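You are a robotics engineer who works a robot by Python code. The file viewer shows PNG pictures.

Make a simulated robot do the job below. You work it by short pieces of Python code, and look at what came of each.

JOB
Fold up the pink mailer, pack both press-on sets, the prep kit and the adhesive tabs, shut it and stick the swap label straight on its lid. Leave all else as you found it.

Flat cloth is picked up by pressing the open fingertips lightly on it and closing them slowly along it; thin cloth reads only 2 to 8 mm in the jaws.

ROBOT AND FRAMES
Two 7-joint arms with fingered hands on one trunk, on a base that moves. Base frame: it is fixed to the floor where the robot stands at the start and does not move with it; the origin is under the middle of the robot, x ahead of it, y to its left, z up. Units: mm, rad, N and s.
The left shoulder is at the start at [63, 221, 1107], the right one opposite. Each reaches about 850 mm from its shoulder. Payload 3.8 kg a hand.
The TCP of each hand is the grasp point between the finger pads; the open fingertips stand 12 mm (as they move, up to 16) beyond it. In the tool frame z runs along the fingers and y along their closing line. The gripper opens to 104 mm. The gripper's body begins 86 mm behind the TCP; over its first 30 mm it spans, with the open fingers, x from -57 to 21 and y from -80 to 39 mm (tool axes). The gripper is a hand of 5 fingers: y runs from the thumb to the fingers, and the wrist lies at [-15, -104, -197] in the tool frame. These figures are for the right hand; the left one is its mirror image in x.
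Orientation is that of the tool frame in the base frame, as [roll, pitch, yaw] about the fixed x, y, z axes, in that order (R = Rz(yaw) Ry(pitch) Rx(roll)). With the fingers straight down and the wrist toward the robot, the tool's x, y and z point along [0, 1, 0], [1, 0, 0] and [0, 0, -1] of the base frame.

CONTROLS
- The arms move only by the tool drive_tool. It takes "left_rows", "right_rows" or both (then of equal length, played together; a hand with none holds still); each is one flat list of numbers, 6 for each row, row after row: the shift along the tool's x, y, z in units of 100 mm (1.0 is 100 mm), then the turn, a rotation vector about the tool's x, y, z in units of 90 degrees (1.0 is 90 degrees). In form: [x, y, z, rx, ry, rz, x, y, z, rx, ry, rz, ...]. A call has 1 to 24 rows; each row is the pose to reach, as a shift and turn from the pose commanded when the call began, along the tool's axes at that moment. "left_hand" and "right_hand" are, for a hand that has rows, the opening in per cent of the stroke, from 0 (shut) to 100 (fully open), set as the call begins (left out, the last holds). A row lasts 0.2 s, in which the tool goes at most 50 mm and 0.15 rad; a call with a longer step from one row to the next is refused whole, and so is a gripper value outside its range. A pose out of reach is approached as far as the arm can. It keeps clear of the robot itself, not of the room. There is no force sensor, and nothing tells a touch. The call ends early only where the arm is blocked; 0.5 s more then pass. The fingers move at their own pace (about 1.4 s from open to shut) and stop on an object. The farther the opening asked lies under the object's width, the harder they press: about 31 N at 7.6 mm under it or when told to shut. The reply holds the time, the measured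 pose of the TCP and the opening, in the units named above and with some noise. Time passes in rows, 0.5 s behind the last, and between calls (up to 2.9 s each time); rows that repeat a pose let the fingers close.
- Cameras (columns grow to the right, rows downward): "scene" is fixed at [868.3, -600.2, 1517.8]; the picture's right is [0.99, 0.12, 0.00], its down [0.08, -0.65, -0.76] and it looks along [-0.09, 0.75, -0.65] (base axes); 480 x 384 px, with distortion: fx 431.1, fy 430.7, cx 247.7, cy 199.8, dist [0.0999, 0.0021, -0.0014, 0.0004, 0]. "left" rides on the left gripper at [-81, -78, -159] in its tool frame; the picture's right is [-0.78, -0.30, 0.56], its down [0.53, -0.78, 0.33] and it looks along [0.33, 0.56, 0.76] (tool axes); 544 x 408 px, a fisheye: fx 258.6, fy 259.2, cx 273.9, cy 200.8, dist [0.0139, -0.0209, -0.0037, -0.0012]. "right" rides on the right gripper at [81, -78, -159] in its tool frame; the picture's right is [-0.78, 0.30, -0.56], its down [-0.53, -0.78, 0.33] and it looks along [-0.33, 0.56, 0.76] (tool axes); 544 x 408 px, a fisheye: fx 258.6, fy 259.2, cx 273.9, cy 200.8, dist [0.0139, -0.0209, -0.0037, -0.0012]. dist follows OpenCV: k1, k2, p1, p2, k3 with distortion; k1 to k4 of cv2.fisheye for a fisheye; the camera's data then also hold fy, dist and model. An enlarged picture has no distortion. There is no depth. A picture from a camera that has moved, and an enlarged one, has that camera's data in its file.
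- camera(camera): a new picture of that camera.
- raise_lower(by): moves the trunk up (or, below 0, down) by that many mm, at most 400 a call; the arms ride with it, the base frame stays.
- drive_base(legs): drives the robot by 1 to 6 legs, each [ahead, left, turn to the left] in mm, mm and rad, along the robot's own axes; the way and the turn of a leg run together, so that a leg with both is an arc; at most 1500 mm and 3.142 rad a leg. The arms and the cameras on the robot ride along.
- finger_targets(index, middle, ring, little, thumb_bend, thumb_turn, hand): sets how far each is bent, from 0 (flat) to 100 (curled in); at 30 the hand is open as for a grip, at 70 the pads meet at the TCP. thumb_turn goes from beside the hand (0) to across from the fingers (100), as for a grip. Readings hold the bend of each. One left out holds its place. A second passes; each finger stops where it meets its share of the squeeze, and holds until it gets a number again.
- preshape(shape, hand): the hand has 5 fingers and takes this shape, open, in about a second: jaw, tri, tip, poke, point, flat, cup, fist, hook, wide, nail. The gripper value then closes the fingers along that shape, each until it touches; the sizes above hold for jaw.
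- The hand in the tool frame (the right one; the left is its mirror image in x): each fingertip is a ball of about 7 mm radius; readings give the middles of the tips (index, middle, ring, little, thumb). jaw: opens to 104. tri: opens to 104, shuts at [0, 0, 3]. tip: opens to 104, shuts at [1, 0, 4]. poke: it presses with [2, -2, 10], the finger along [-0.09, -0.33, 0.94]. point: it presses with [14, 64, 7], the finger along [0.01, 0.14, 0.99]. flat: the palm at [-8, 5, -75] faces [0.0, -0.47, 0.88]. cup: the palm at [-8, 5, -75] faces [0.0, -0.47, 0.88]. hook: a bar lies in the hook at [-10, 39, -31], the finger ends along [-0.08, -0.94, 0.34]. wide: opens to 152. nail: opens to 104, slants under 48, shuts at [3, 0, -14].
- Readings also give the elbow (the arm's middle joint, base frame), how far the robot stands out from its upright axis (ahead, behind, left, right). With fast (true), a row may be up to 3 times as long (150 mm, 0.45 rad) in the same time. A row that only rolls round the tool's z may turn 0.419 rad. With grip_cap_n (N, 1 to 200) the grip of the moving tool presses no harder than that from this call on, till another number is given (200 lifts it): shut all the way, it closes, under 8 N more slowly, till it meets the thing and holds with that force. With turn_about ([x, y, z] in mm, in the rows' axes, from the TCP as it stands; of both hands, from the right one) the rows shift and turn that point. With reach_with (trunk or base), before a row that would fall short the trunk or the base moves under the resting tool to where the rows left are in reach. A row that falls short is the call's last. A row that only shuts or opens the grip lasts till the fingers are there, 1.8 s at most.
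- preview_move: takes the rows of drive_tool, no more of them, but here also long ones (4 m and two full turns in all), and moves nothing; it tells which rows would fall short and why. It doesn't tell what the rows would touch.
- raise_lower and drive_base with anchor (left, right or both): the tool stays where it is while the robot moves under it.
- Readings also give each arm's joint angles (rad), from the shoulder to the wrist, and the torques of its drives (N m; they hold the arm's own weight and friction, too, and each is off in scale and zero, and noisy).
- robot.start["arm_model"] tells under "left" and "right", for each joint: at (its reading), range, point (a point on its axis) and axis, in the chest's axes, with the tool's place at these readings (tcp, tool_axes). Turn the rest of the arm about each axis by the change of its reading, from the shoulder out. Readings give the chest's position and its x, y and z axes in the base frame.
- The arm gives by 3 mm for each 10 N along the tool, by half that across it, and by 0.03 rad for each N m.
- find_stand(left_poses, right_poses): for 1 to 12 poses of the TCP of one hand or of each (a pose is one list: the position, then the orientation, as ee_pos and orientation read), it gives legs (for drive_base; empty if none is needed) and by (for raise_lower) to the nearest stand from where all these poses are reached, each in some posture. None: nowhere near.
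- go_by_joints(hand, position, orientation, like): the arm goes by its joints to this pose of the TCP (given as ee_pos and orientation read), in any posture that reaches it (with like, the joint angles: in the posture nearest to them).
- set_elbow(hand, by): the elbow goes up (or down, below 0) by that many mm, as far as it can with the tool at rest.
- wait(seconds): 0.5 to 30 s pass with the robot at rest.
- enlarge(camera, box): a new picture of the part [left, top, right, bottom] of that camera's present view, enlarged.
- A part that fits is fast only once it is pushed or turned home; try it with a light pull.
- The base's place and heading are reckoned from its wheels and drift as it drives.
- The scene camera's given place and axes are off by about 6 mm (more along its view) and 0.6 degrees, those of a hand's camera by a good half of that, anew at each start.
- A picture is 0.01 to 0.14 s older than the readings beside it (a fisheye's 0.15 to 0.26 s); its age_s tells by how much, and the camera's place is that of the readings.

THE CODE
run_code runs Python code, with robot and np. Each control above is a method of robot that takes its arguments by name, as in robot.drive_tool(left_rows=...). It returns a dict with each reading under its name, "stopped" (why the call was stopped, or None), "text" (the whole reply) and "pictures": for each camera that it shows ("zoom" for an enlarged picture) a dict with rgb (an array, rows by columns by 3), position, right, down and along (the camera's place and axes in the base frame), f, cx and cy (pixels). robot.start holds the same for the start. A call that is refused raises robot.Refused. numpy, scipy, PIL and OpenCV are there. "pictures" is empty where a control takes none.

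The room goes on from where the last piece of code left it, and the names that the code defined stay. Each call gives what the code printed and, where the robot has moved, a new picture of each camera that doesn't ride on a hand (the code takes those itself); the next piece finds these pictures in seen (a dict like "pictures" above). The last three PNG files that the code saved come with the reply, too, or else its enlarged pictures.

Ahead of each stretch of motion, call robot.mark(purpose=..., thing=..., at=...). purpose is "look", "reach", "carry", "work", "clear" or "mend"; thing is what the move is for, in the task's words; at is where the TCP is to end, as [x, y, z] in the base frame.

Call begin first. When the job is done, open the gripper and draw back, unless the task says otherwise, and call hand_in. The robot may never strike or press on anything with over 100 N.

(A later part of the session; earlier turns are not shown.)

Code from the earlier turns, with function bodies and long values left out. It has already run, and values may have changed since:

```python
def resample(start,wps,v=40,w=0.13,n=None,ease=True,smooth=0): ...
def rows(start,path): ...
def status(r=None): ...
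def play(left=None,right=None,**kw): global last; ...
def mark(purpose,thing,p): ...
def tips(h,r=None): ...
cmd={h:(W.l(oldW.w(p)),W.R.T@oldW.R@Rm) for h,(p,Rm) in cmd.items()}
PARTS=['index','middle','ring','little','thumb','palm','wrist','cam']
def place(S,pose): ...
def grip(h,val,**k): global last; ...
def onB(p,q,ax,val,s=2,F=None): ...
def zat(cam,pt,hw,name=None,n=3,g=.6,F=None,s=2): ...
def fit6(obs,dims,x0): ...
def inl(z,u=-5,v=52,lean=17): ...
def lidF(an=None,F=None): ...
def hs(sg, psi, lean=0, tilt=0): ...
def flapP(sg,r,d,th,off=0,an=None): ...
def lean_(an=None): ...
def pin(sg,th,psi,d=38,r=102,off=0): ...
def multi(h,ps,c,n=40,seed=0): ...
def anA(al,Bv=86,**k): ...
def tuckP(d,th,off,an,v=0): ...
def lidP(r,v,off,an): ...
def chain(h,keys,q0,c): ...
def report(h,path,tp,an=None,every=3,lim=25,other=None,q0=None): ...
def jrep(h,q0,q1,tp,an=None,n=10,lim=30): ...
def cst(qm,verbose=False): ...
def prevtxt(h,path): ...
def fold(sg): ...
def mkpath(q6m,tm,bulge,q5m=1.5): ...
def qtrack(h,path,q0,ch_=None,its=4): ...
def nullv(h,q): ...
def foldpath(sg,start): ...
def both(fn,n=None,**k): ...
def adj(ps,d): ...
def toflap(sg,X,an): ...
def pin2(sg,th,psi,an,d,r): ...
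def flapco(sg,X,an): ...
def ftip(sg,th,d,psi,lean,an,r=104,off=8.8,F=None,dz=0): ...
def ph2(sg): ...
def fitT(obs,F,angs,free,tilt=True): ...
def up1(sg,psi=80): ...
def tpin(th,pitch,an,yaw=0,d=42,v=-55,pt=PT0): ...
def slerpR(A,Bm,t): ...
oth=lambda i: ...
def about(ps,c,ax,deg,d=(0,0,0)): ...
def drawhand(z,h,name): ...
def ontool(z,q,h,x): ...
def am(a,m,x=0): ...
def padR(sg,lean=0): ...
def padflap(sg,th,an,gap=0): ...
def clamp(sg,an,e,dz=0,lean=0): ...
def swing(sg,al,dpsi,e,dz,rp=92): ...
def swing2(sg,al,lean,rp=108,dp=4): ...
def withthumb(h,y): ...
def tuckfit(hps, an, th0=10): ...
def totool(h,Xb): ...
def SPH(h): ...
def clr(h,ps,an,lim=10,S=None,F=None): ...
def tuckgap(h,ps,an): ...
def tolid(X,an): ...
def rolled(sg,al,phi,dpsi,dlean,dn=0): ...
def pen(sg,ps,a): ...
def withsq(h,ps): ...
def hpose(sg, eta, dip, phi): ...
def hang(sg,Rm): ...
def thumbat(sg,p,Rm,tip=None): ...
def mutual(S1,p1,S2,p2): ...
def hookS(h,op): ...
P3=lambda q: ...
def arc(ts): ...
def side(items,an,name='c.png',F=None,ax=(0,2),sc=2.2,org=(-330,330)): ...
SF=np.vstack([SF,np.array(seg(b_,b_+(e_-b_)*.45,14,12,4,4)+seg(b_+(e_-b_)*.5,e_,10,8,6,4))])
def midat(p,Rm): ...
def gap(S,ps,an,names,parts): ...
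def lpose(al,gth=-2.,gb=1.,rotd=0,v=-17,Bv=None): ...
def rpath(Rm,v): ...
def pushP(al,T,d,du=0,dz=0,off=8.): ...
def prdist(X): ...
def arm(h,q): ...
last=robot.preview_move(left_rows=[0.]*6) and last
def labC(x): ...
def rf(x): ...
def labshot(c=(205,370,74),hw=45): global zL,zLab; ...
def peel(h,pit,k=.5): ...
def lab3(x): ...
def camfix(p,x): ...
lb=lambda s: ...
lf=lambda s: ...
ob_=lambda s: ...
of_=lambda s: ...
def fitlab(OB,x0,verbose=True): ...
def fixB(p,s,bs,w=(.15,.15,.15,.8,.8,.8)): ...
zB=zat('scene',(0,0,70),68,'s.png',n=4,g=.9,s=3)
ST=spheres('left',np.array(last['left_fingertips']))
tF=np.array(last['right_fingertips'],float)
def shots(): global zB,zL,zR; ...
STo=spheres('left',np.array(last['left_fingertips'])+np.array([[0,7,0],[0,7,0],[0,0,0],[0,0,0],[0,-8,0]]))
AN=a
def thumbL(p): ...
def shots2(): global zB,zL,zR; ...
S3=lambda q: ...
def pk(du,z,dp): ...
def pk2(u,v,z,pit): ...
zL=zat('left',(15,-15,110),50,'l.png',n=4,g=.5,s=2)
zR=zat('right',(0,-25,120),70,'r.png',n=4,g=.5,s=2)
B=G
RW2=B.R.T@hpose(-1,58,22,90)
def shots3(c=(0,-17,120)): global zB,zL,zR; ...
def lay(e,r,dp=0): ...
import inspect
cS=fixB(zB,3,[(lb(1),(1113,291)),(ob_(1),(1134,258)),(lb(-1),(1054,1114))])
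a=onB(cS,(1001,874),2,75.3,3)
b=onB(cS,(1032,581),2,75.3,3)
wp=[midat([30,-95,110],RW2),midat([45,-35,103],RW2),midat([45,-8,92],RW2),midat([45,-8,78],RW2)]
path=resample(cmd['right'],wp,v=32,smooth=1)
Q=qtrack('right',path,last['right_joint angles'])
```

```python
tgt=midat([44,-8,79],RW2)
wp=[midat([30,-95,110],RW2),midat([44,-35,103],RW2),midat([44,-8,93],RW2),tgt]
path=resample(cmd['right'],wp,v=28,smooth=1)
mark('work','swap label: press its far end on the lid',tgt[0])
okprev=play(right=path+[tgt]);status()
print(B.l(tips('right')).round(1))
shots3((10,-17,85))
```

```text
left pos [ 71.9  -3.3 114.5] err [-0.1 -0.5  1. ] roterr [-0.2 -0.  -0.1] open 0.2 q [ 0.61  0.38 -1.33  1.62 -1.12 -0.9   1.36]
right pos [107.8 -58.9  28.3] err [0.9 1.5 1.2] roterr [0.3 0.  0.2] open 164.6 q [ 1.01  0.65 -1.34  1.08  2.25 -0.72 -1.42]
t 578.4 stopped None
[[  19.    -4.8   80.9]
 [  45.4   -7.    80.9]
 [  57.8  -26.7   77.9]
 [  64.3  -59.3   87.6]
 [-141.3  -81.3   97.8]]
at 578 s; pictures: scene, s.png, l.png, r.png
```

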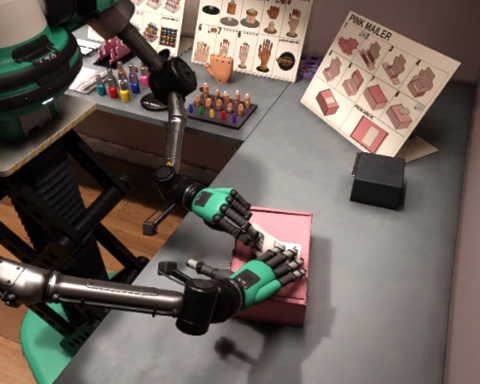

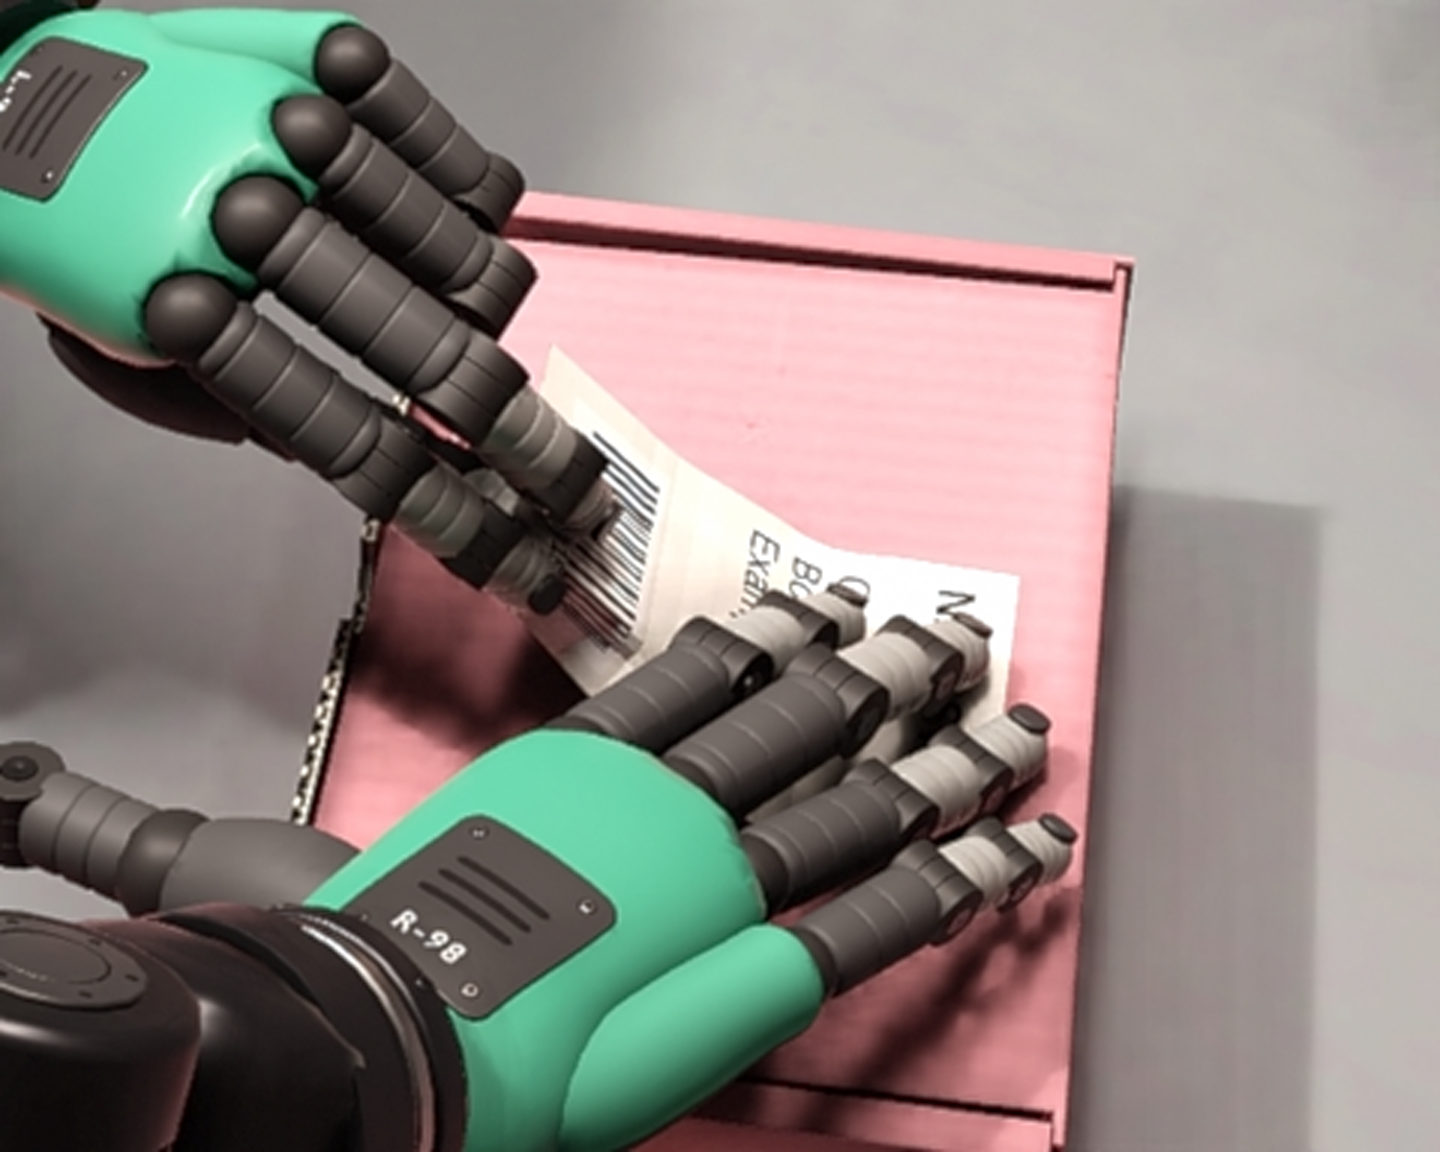

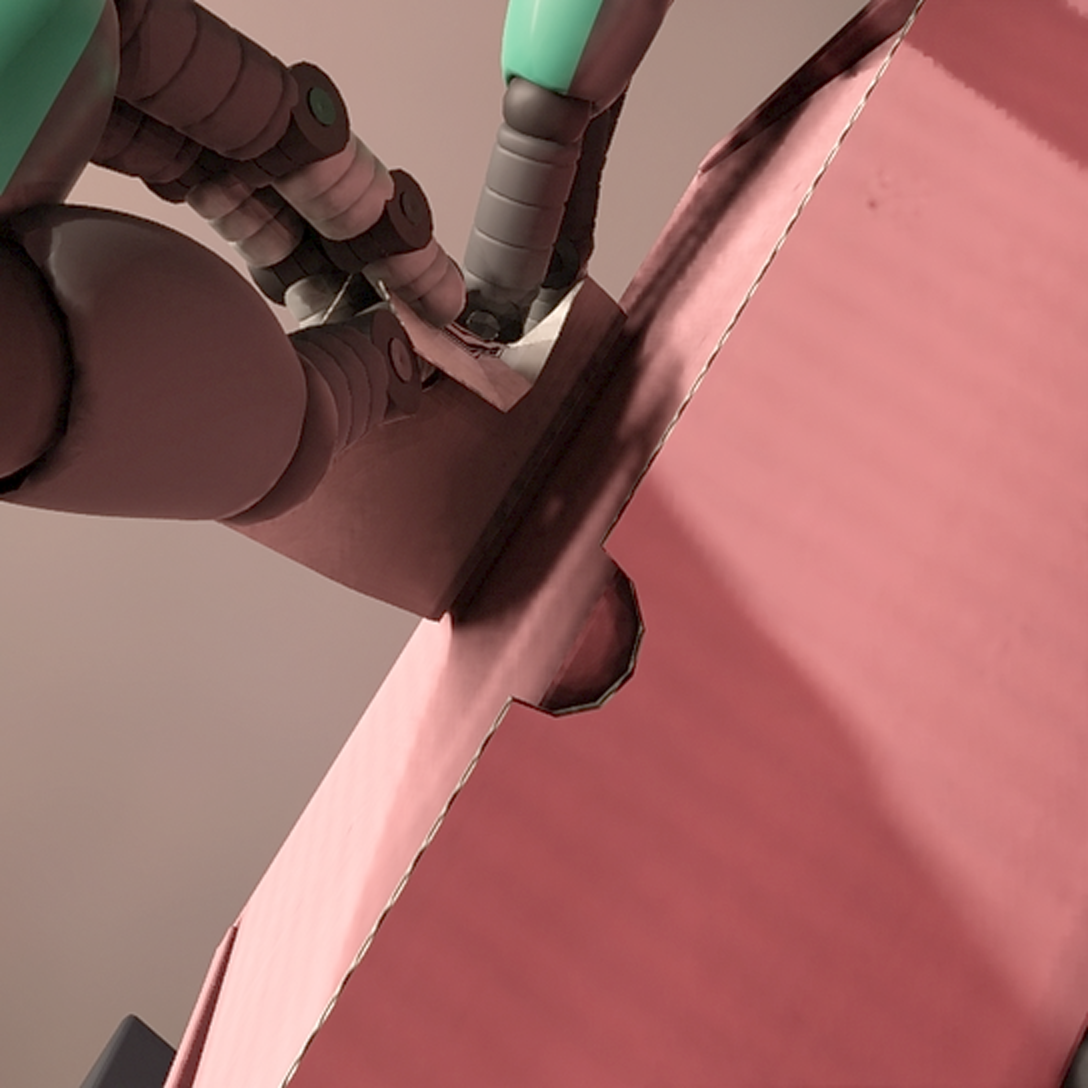

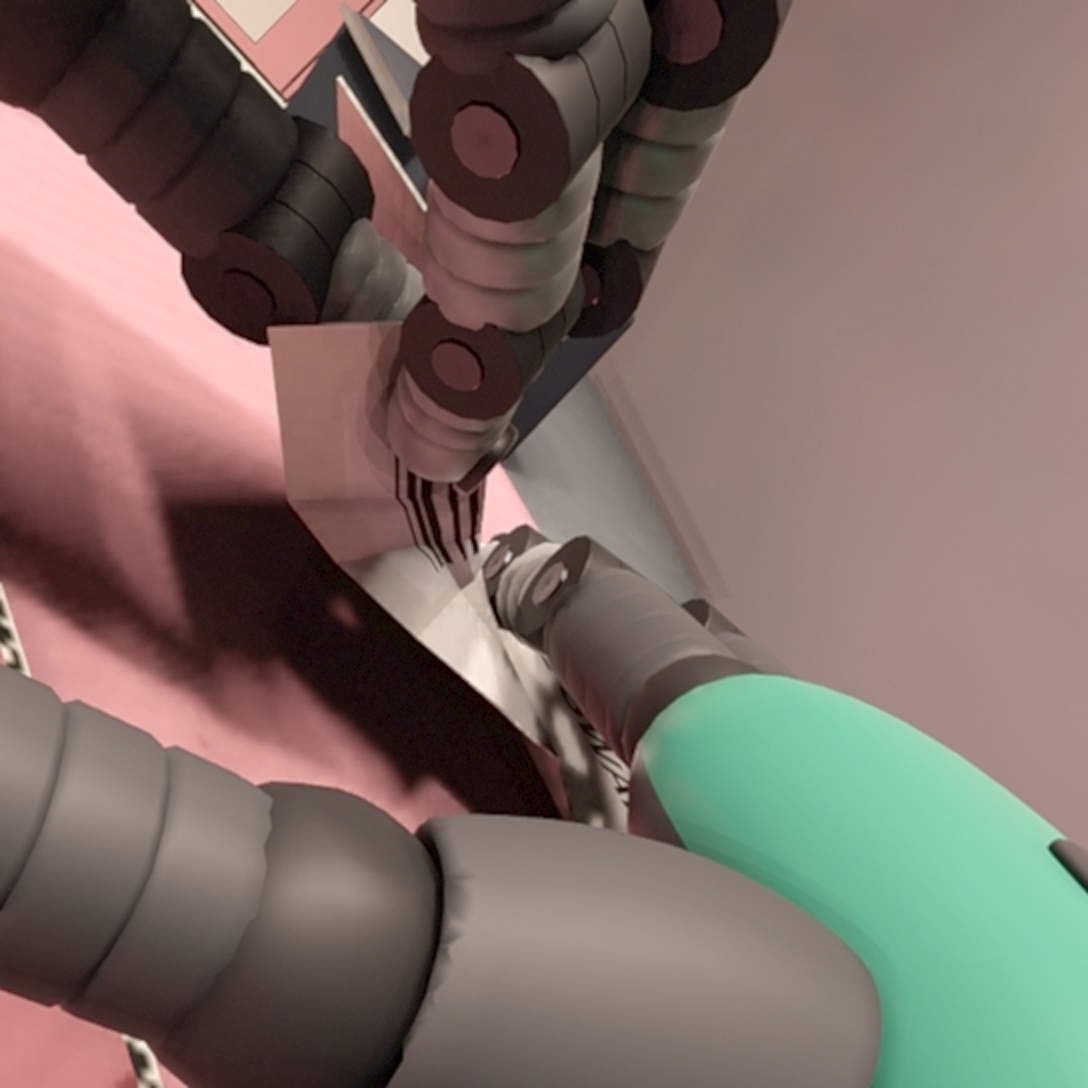

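```python
print(onB(cS,(1020,576),2,75.0,3),onB(cS,(1006,705),2,75.0,3),onB(cS,(832,549),2,74,3))
t2=midat([43.5,-8.5,69],RW2)
pl=(cmd['left'][0]+B.R@np.array([1.0,0,-1.5]),cmd['left'][1])
okprev=play(right=resample(cmd['right'],[t2],n=3)+[t2]*5,left=resample(cmd['left'],[pl],n=2));status()
print(B.l(tips('right')).round(1))
shots3((10,-17,85))
```

```text
[57.  21.6 75. ] [ 56.5 -13.1  75. ] [18.7 23.9 74. ]
left pos [ 72.5  -2.5 111.5] err [-0.6  0.  -0.5] roterr [-0.2 -0.  -0.1] open 0.2 q [ 0.61  0.38 -1.33  1.61 -1.13 -0.89  1.37]
right pos [106.6 -58.7  22.2] err [0.1 2.3 5.1] roterr [ 1.  -0.4  0.1] open 165.1 q [ 0.98  0.64 -1.31  1.06  2.26 -0.73 -1.46]
t 580.4 stopped None
[[  18.1   -4.5   78.9]
 [  44.    -5.6   78.7]
 [  57.3  -25.5   78.2]
 [  62.6  -59.7   82.5]
 [-144.8  -82.1   91.6]]
at 580 s; pictures: scene, s.png, l.png, r.png
```

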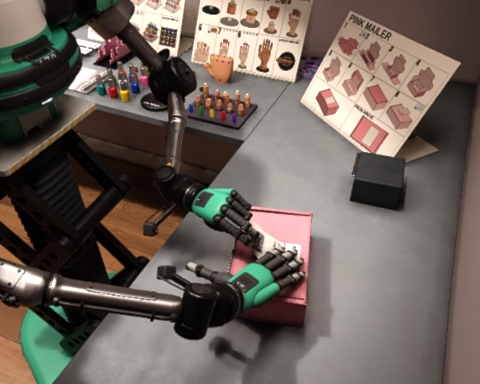

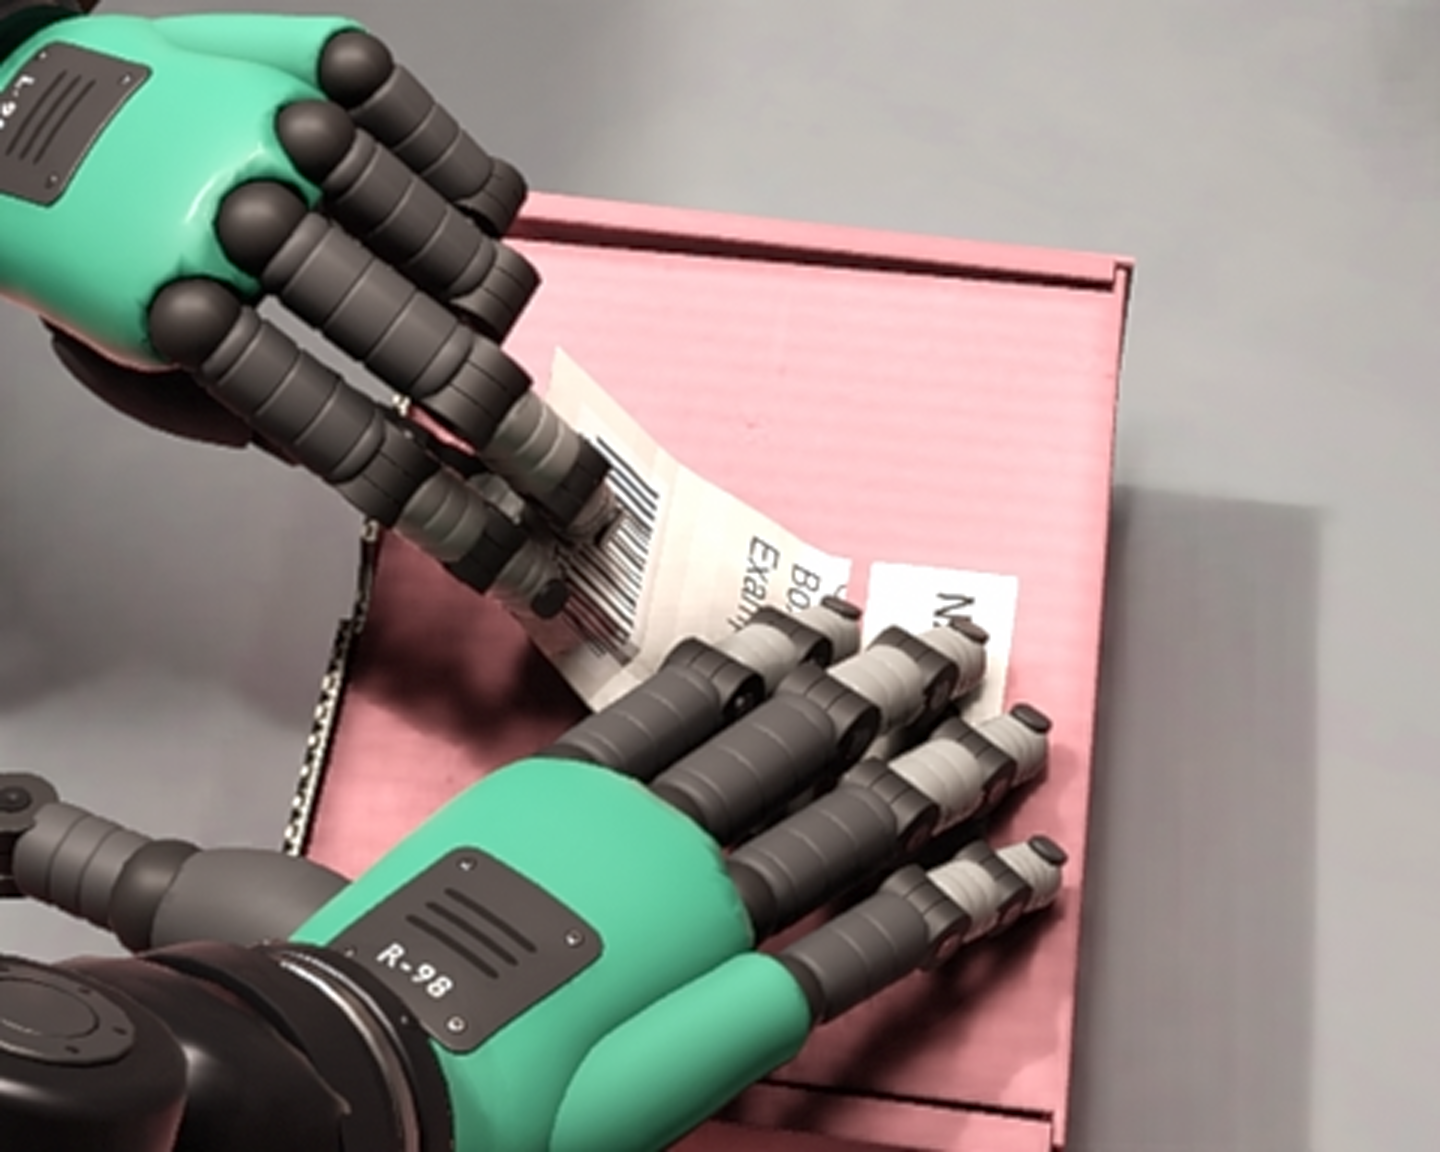

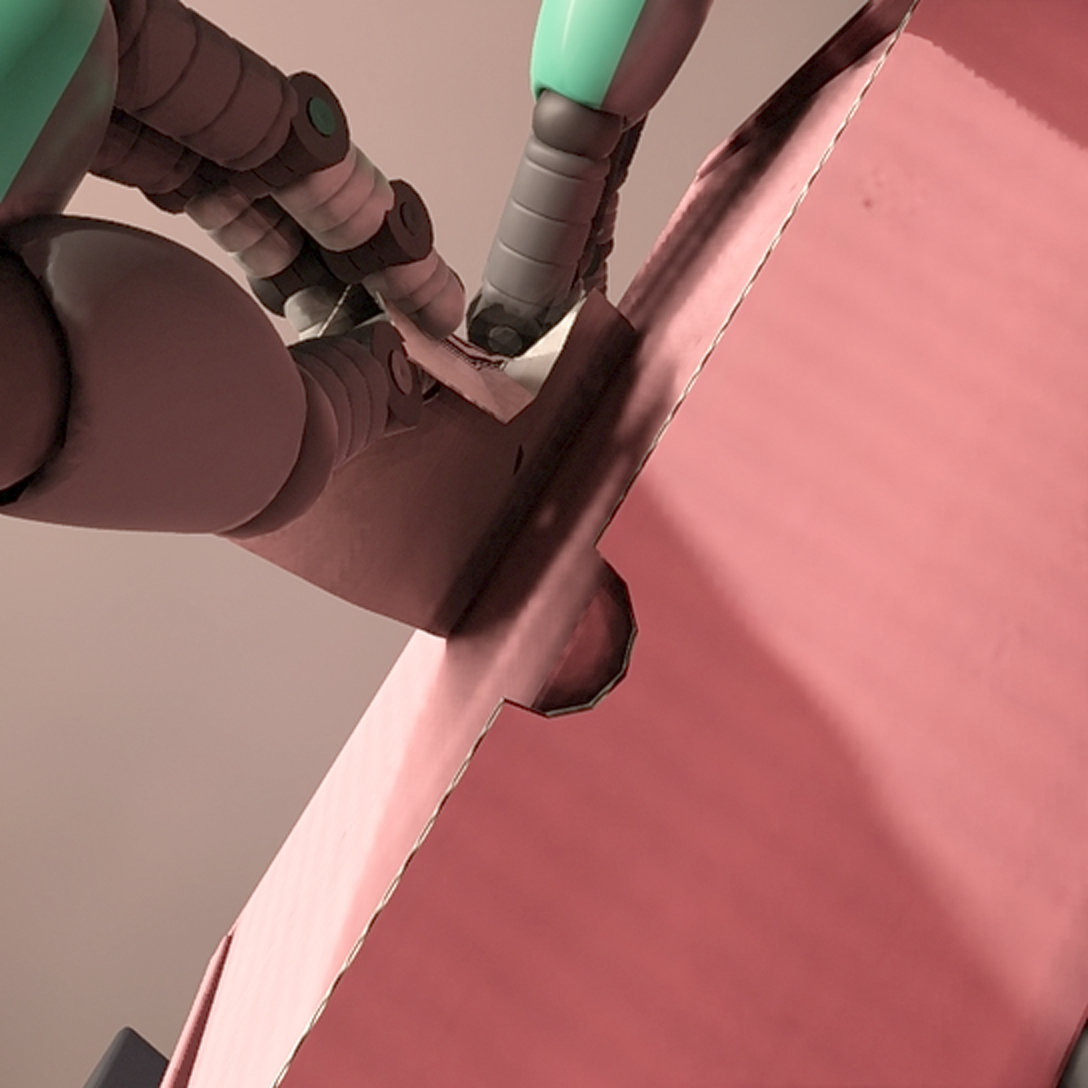

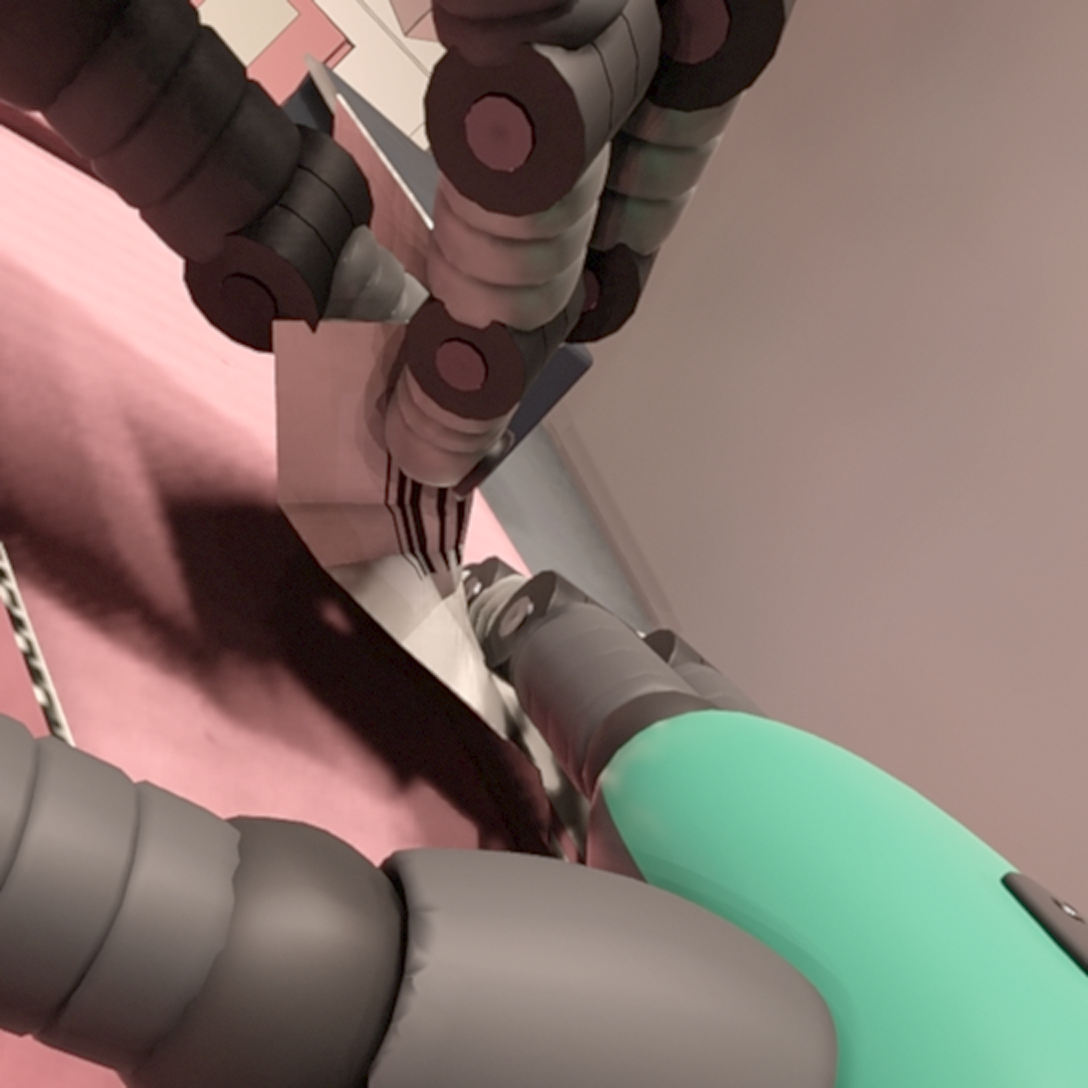

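```python
mark('clear','swap label: let go of its near end',cmd['left'][0])
grip('left',28)
status();print(B.l(tips('left')).round(1))
shots3((-10,-17,95))
```

```text
left opening 26.8 [[-8.4, 22.3, 3.5], [8.4, 21.4, 4.6], [24.9, -6.9, -54.6], [35.6, -8.5, -61.9], [1.0, -25.1, 4.4]] 582.9
left pos [ 72.3  -2.4 110.3] err [-0.7  0.2 -1.7] roterr [-0.2 -0.  -0.1] open 26.8 q [ 0.61  0.38 -1.33  1.61 -1.13 -0.89  1.37]
right pos [106.2 -59.   22.1] err [-0.4  2.   5. ] roterr [ 1.2 -0.7  0.3] open 165.0 q [ 0.98  0.64 -1.31  1.06  2.26 -0.73 -1.46]
t 582.9 stopped None
[[-30.9 -38.6 121.9]
 [-23.2 -24.8 127.8]
 [-75.6  15.2 142.8]
 [-77.8  26.1 149.8]
 [-41.6  -4.4  89.5]]
at 583 s; pictures: scene, s.png, l.png, r.png
```

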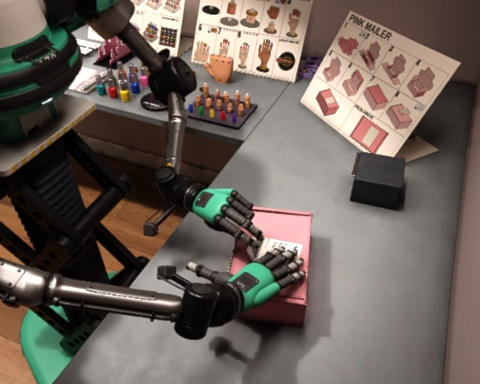

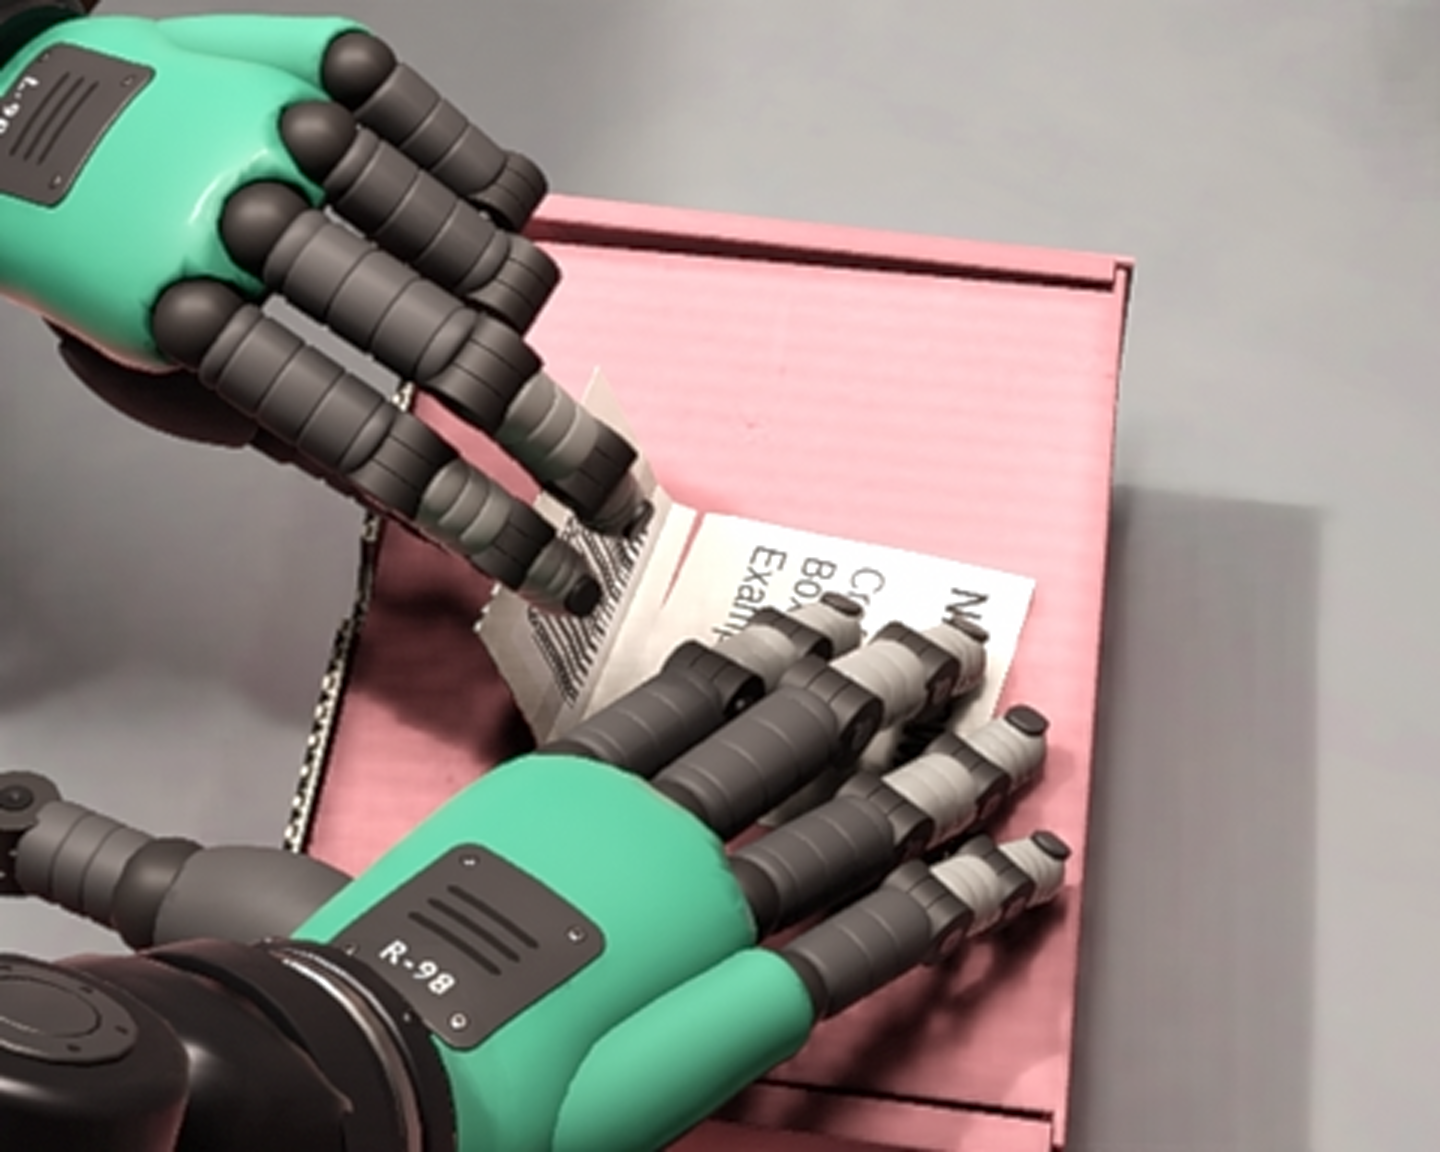

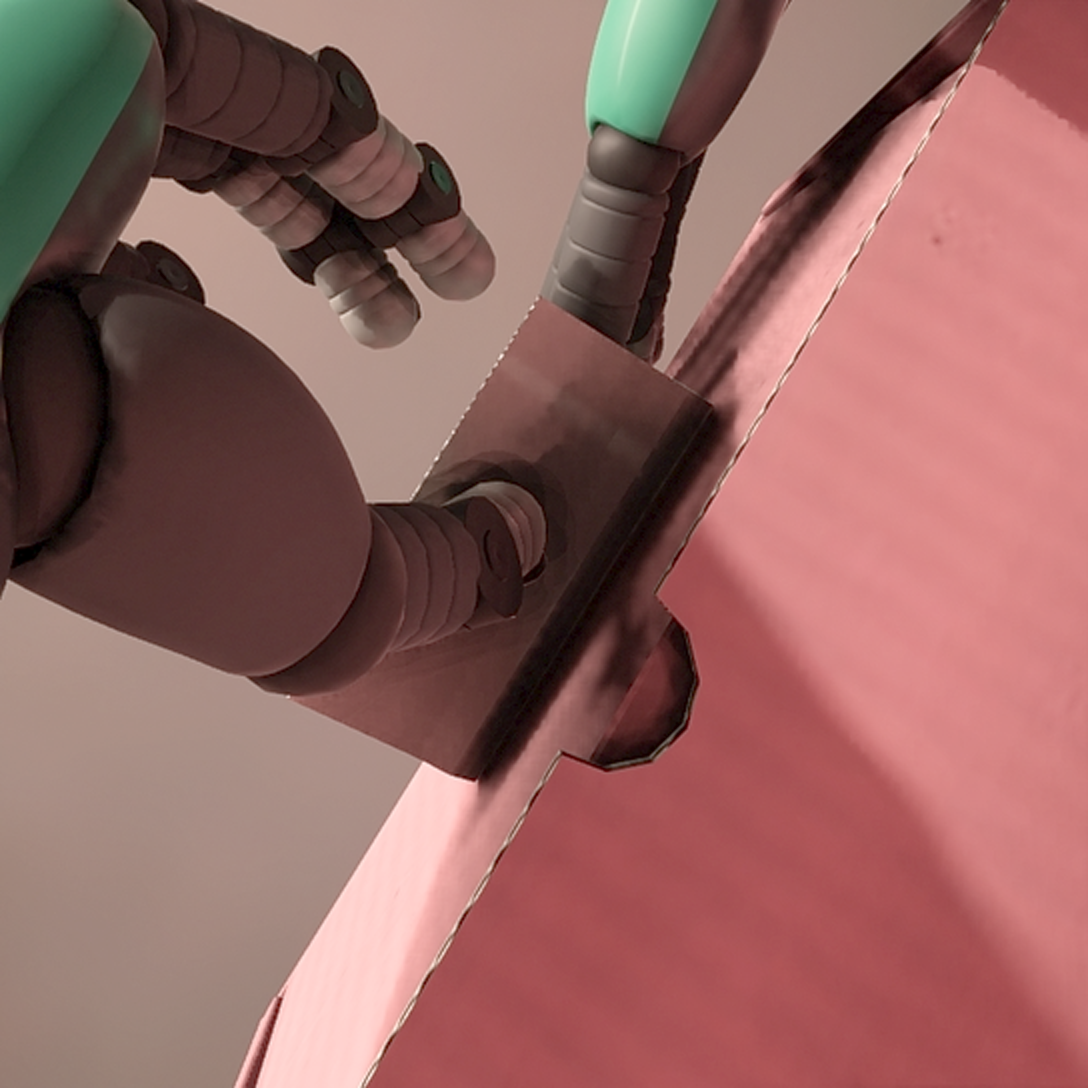

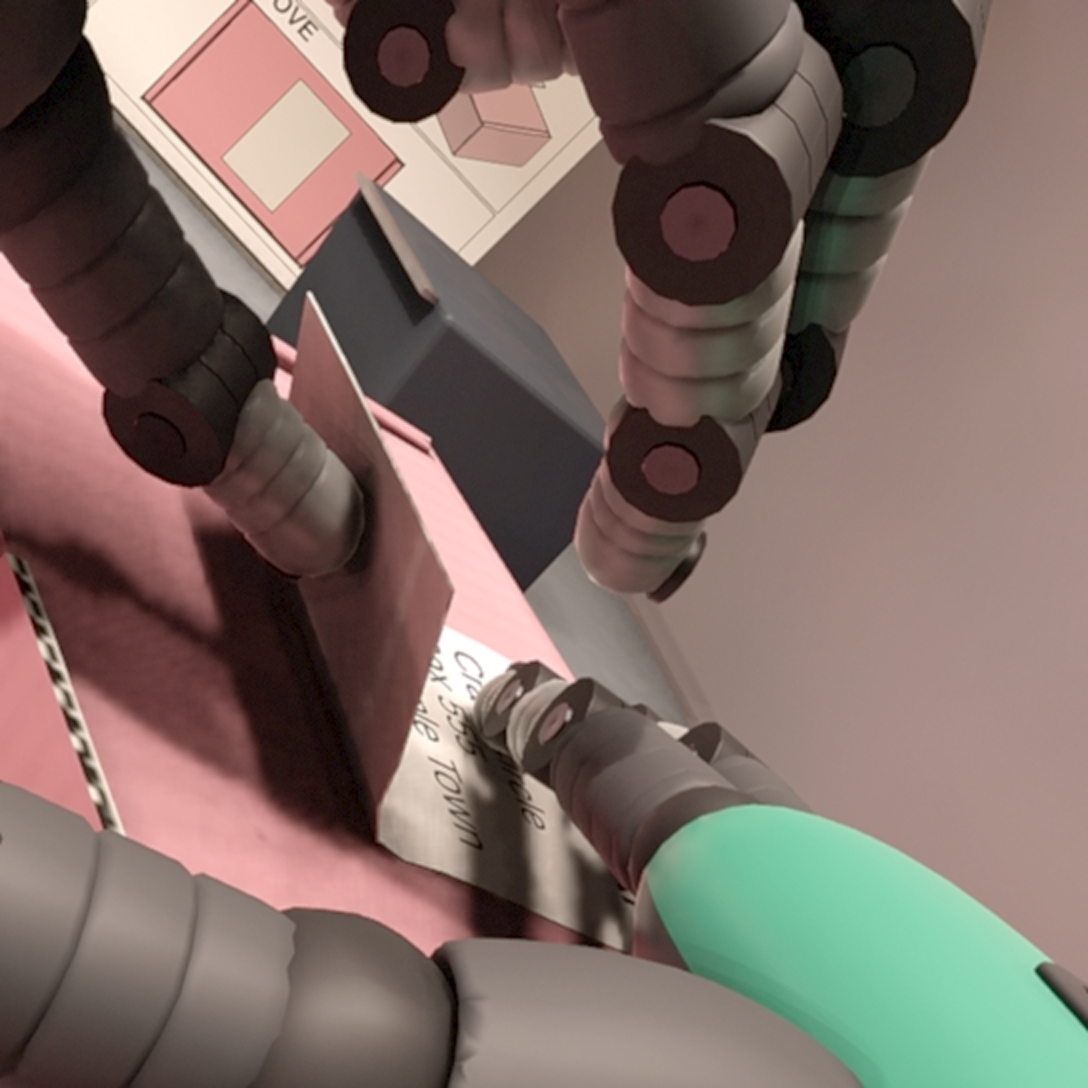

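```python
zB1,zL1,zR1=zB,zL,zR
for q,z in [((1036,580),75),((994,702),75),((705,514),72.5),((662,490),73),((763,825),73.5)]: print(q,onB(cS,q,2,z,3))
print(B.l(tips('right')).round(1))
print(last['text'][:3000])
z1=zat('scene',(5,-15,80),40,'a.png',n=6,g=1.0,s=3)
z2=zat('right',(-35,-8,90),45,'b.png',n=4,g=.6,s=2)
z3=zat('left',(-35,-8,90),50,'c.png',n=4,g=.45,s=2)
```

```text
(1036, 580) [60.3 21.1 75. ]
(994, 702) [ 54.2 -12.7  75. ]
(705, 514) [-8.1 30.9 72.5]
(662, 490) [-17.7  35.7  73. ]
(763, 825) [ 12.7 -49.3  73.5]
[[  17.1   -4.    77.2]
 [  41.    -6.6   78.6]
 [  54.9  -25.7   76.8]
 [  61.7  -59.8   82.8]
 [-145.6  -82.9   90.8]]
clock: 582.9
left_ee_pos: [806.6, -19.6, 912.7]
left_orientation: [2.154, -0.434, 1.074]
left_opening: 26.8
left_shape: tri
left_bend: [58.0, 59.0, 95.0, 96.0, 60.0, 100.0]
left_fingertips: [[-8.4, 22.3, 3.5], [8.4, 21.4, 4.6], [24.9, -6.9, -54.6], [35.6, -8.5, -61.9], [1.0, -25.1, 4.4]]
left_joint angles: [0.606, 0.377, -1.33, 1.609, -1.131, -0.892, 1.374]
left_joint torques: [10.42, -1.42, 5.45, 6.17, -1.07, -0.21, -0.09]
left_elbow: [540.9, 405.0, 1008.5]
right_ee_pos: [826.9, -82.4, 824.5]
right_orientation: [2.804, 0.004, 2.572]
right_opening: 165.0
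right_shape: fingers
right_bend: [0.0, 0.0, 0.0, 0.0, 10.0, 2.0]
right_fingertips: [[11.9, 96.6, -24.5], [-9.8, 106.9, -22.3], [-31.6, 97.8, -23.5], [-55.4, 75.8, -37.5], [108.8, -42.7, -88.3]]
right_joint angles: [0.979, 0.635, -1.307, 1.059, 2.265, -0.726, -1.464]
right_joint torques: [10.18, 2.54, 3.48, 0.06, -0.41, -0.04, 0.06]
right_elbow: [449.0, -267.4, 1103.7]
left joints allow a turn about the tool's z of: [2.094, -1.396]
trunk travel left (down, up): [-320.0, 136.0]
robot x, y, heading: [302.4, 147.6, -0.213]
stands out: [644.0, 365.0, 371.0, 442.0]
chest position: [285.9, 149.4, 1248.5]
chest axes: [[0.9767, -0.2085, -0.0498], [0.2088, 0.978, 0.0], [0.0487, -0.0104, 0.9988]]
at 583 s; pictures: a.png, b.png, c.png
```

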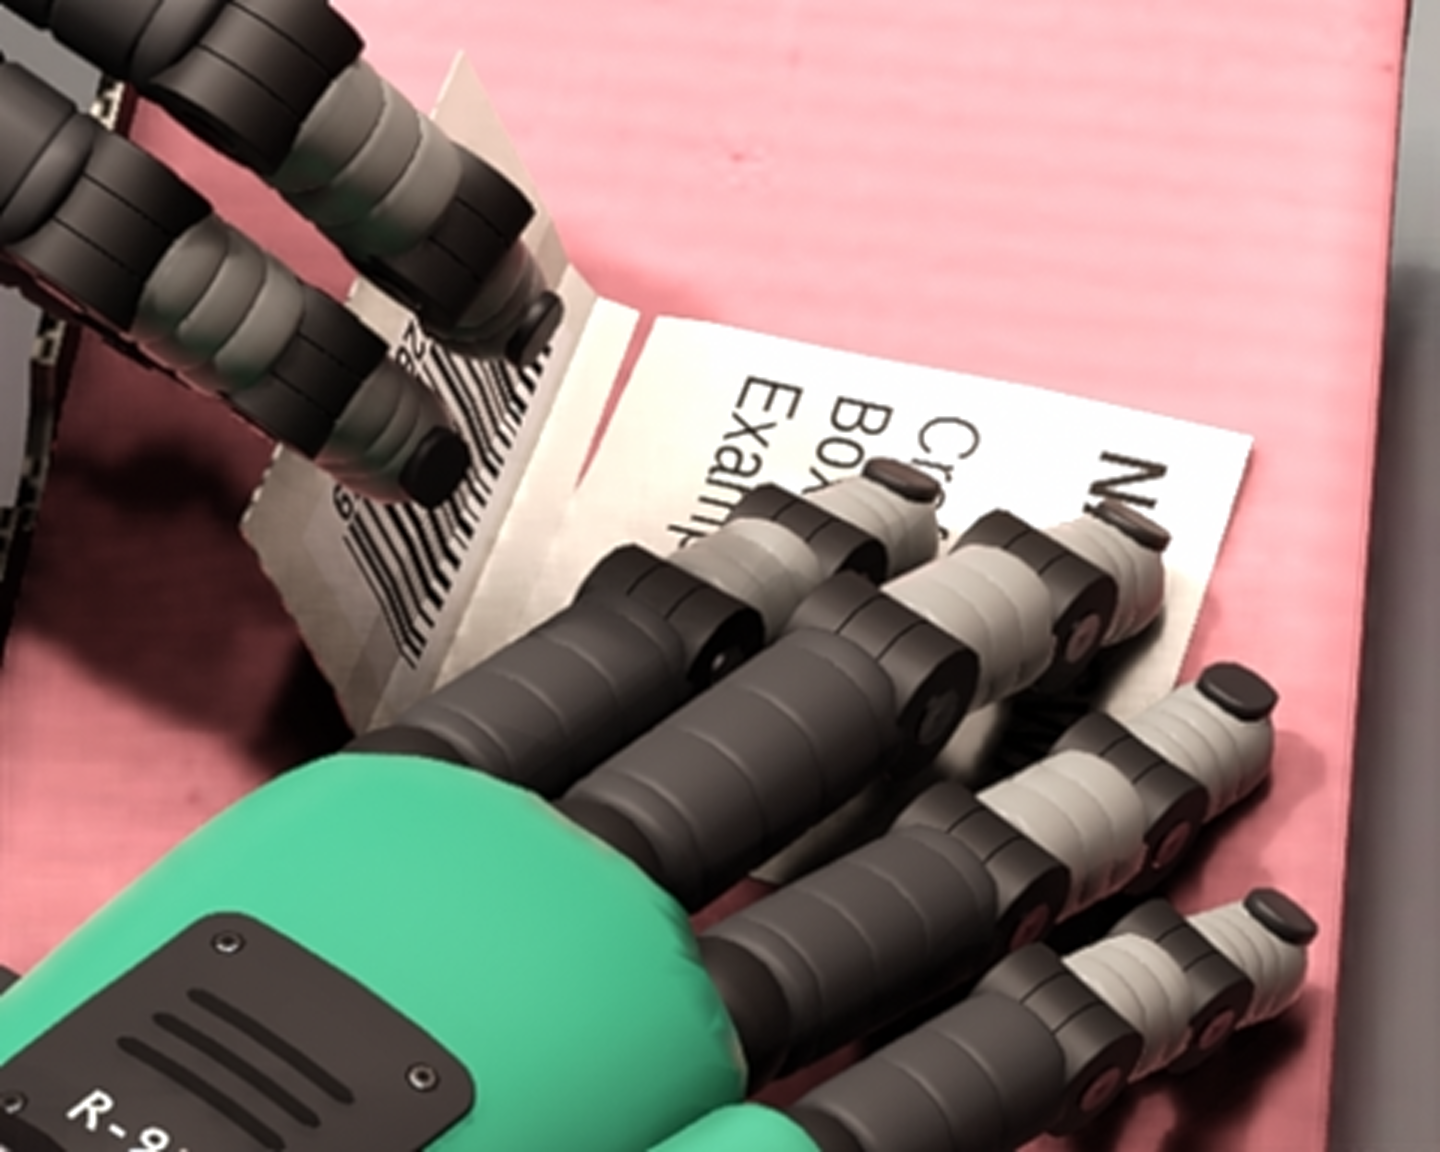

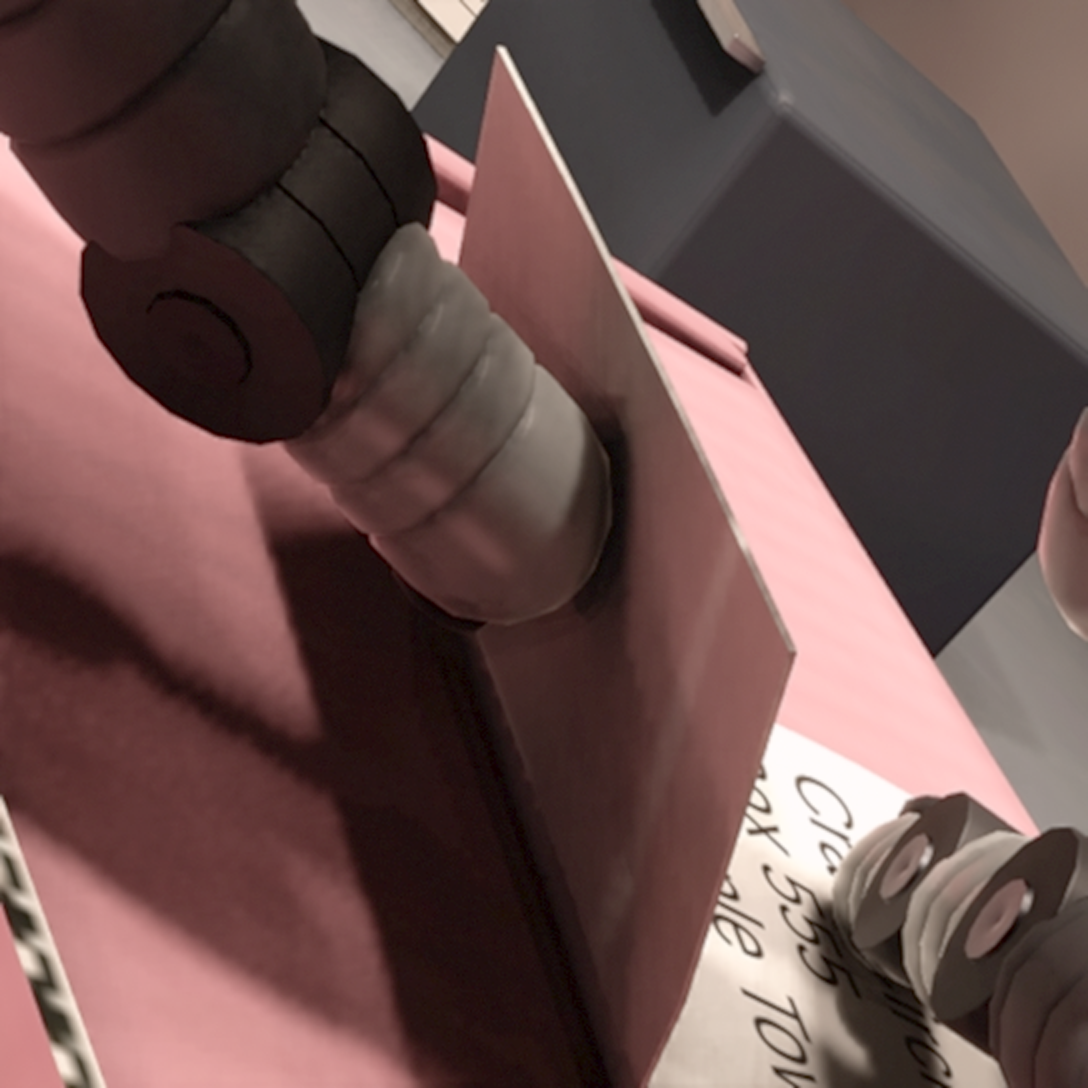

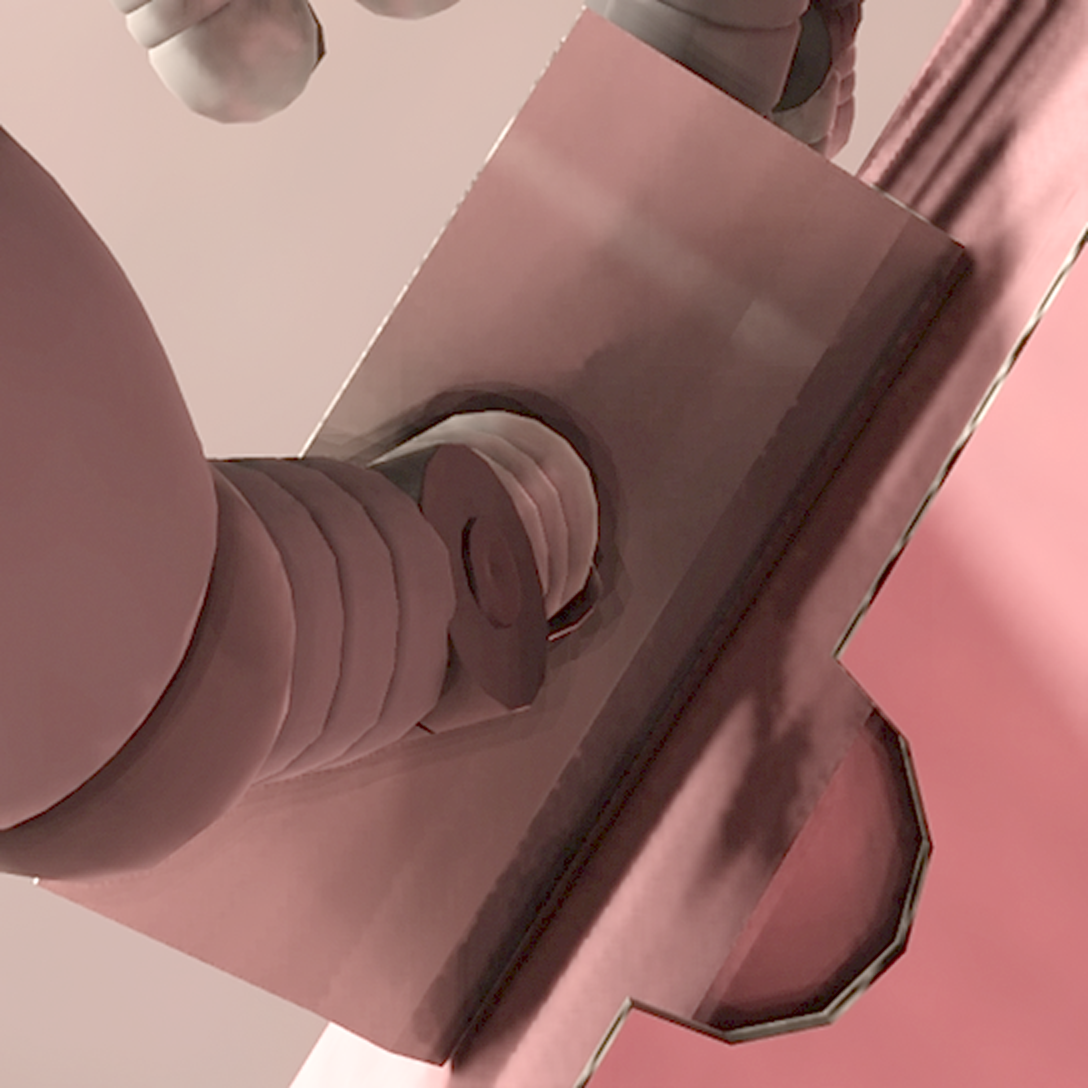

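```python
print(STo[STo[:,4]==4] if False else PARTS)
for dv in (0,-7,-14):
    for du in (0,-10,-25):
        p=(cmd['left'][0]+B.R@np.array([du,dv,0]),cmd['left'][1])
        print(dv,du,round(mutual(SF,cmd['right'],STo,p),1),clr('left',p,AN,14,STo))
Rl=B.R.T@cmd['left'][1];print(Rl.round(2))
for k,n in enumerate(PARTS):
    m=STo[:,4]==k
    if n.startswith('thu'): print(n,STo[m].round(1)); print(B.l(place(STo,cmd['left'])[m]).round(1))
```

```text
['index', 'middle', 'ring', 'little', 'thumb', 'palm', 'wrist', 'cam']
0 0 21.3 
0 -10 27.7 
0 -25 38.4 
-7 0 17.4 
-7 -10 23.7 
-7 -25 34.3 
-14 0 13.7 
-14 -10 19.6 
-14 -25 30.2 
[[ 0.42  0.33  0.85]
 [ 0.8  -0.57 -0.18]
 [ 0.42  0.76 -0.5 ]]
thumb [[ -2.9 -24.9 -87.   15.    4. ]
 [ -2.5 -27.  -75.6  16.5   4. ]
 [ -2.2 -29.1 -64.2  18.    4. ]
 [ -1.8 -31.5 -51.6  15.5   4. ]
 [ -1.5 -33.3 -41.5  12.    4. ]
 [ -1.3 -31.7 -33.5  11.    4. ]
 [ -1.1 -30.  -25.4  10.5   4. ]
 [ -0.8 -28.4 -17.4  10.    4. ]
 [ -0.7 -24.7 -12.6   9.1   4. ]
 [ -0.5 -21.   -7.7   8.8   4. ]
 [ -0.4 -17.3  -2.9   8.4   4. ]
 [ -0.2 -13.6   1.9   8.    4. ]]
[[-119.9    8.5  135.4]
 [-110.9    7.9  128.3]
 [-101.8    7.3  121.1]
 [ -91.7    6.7  113.2]
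 [ -83.6    6.2  106.9]
 [ -76.2    4.   104.2]
 [ -68.7    1.8  101.5]
 [ -61.2   -0.3   98.8]
 [ -55.9   -3.2   99.3]
 [ -50.5   -6.    99.7]
 [ -45.2   -8.9  100.2]
 [ -39.8  -11.7  100.7]]
at 583 s; pictures: none, as the robot has not moved
```

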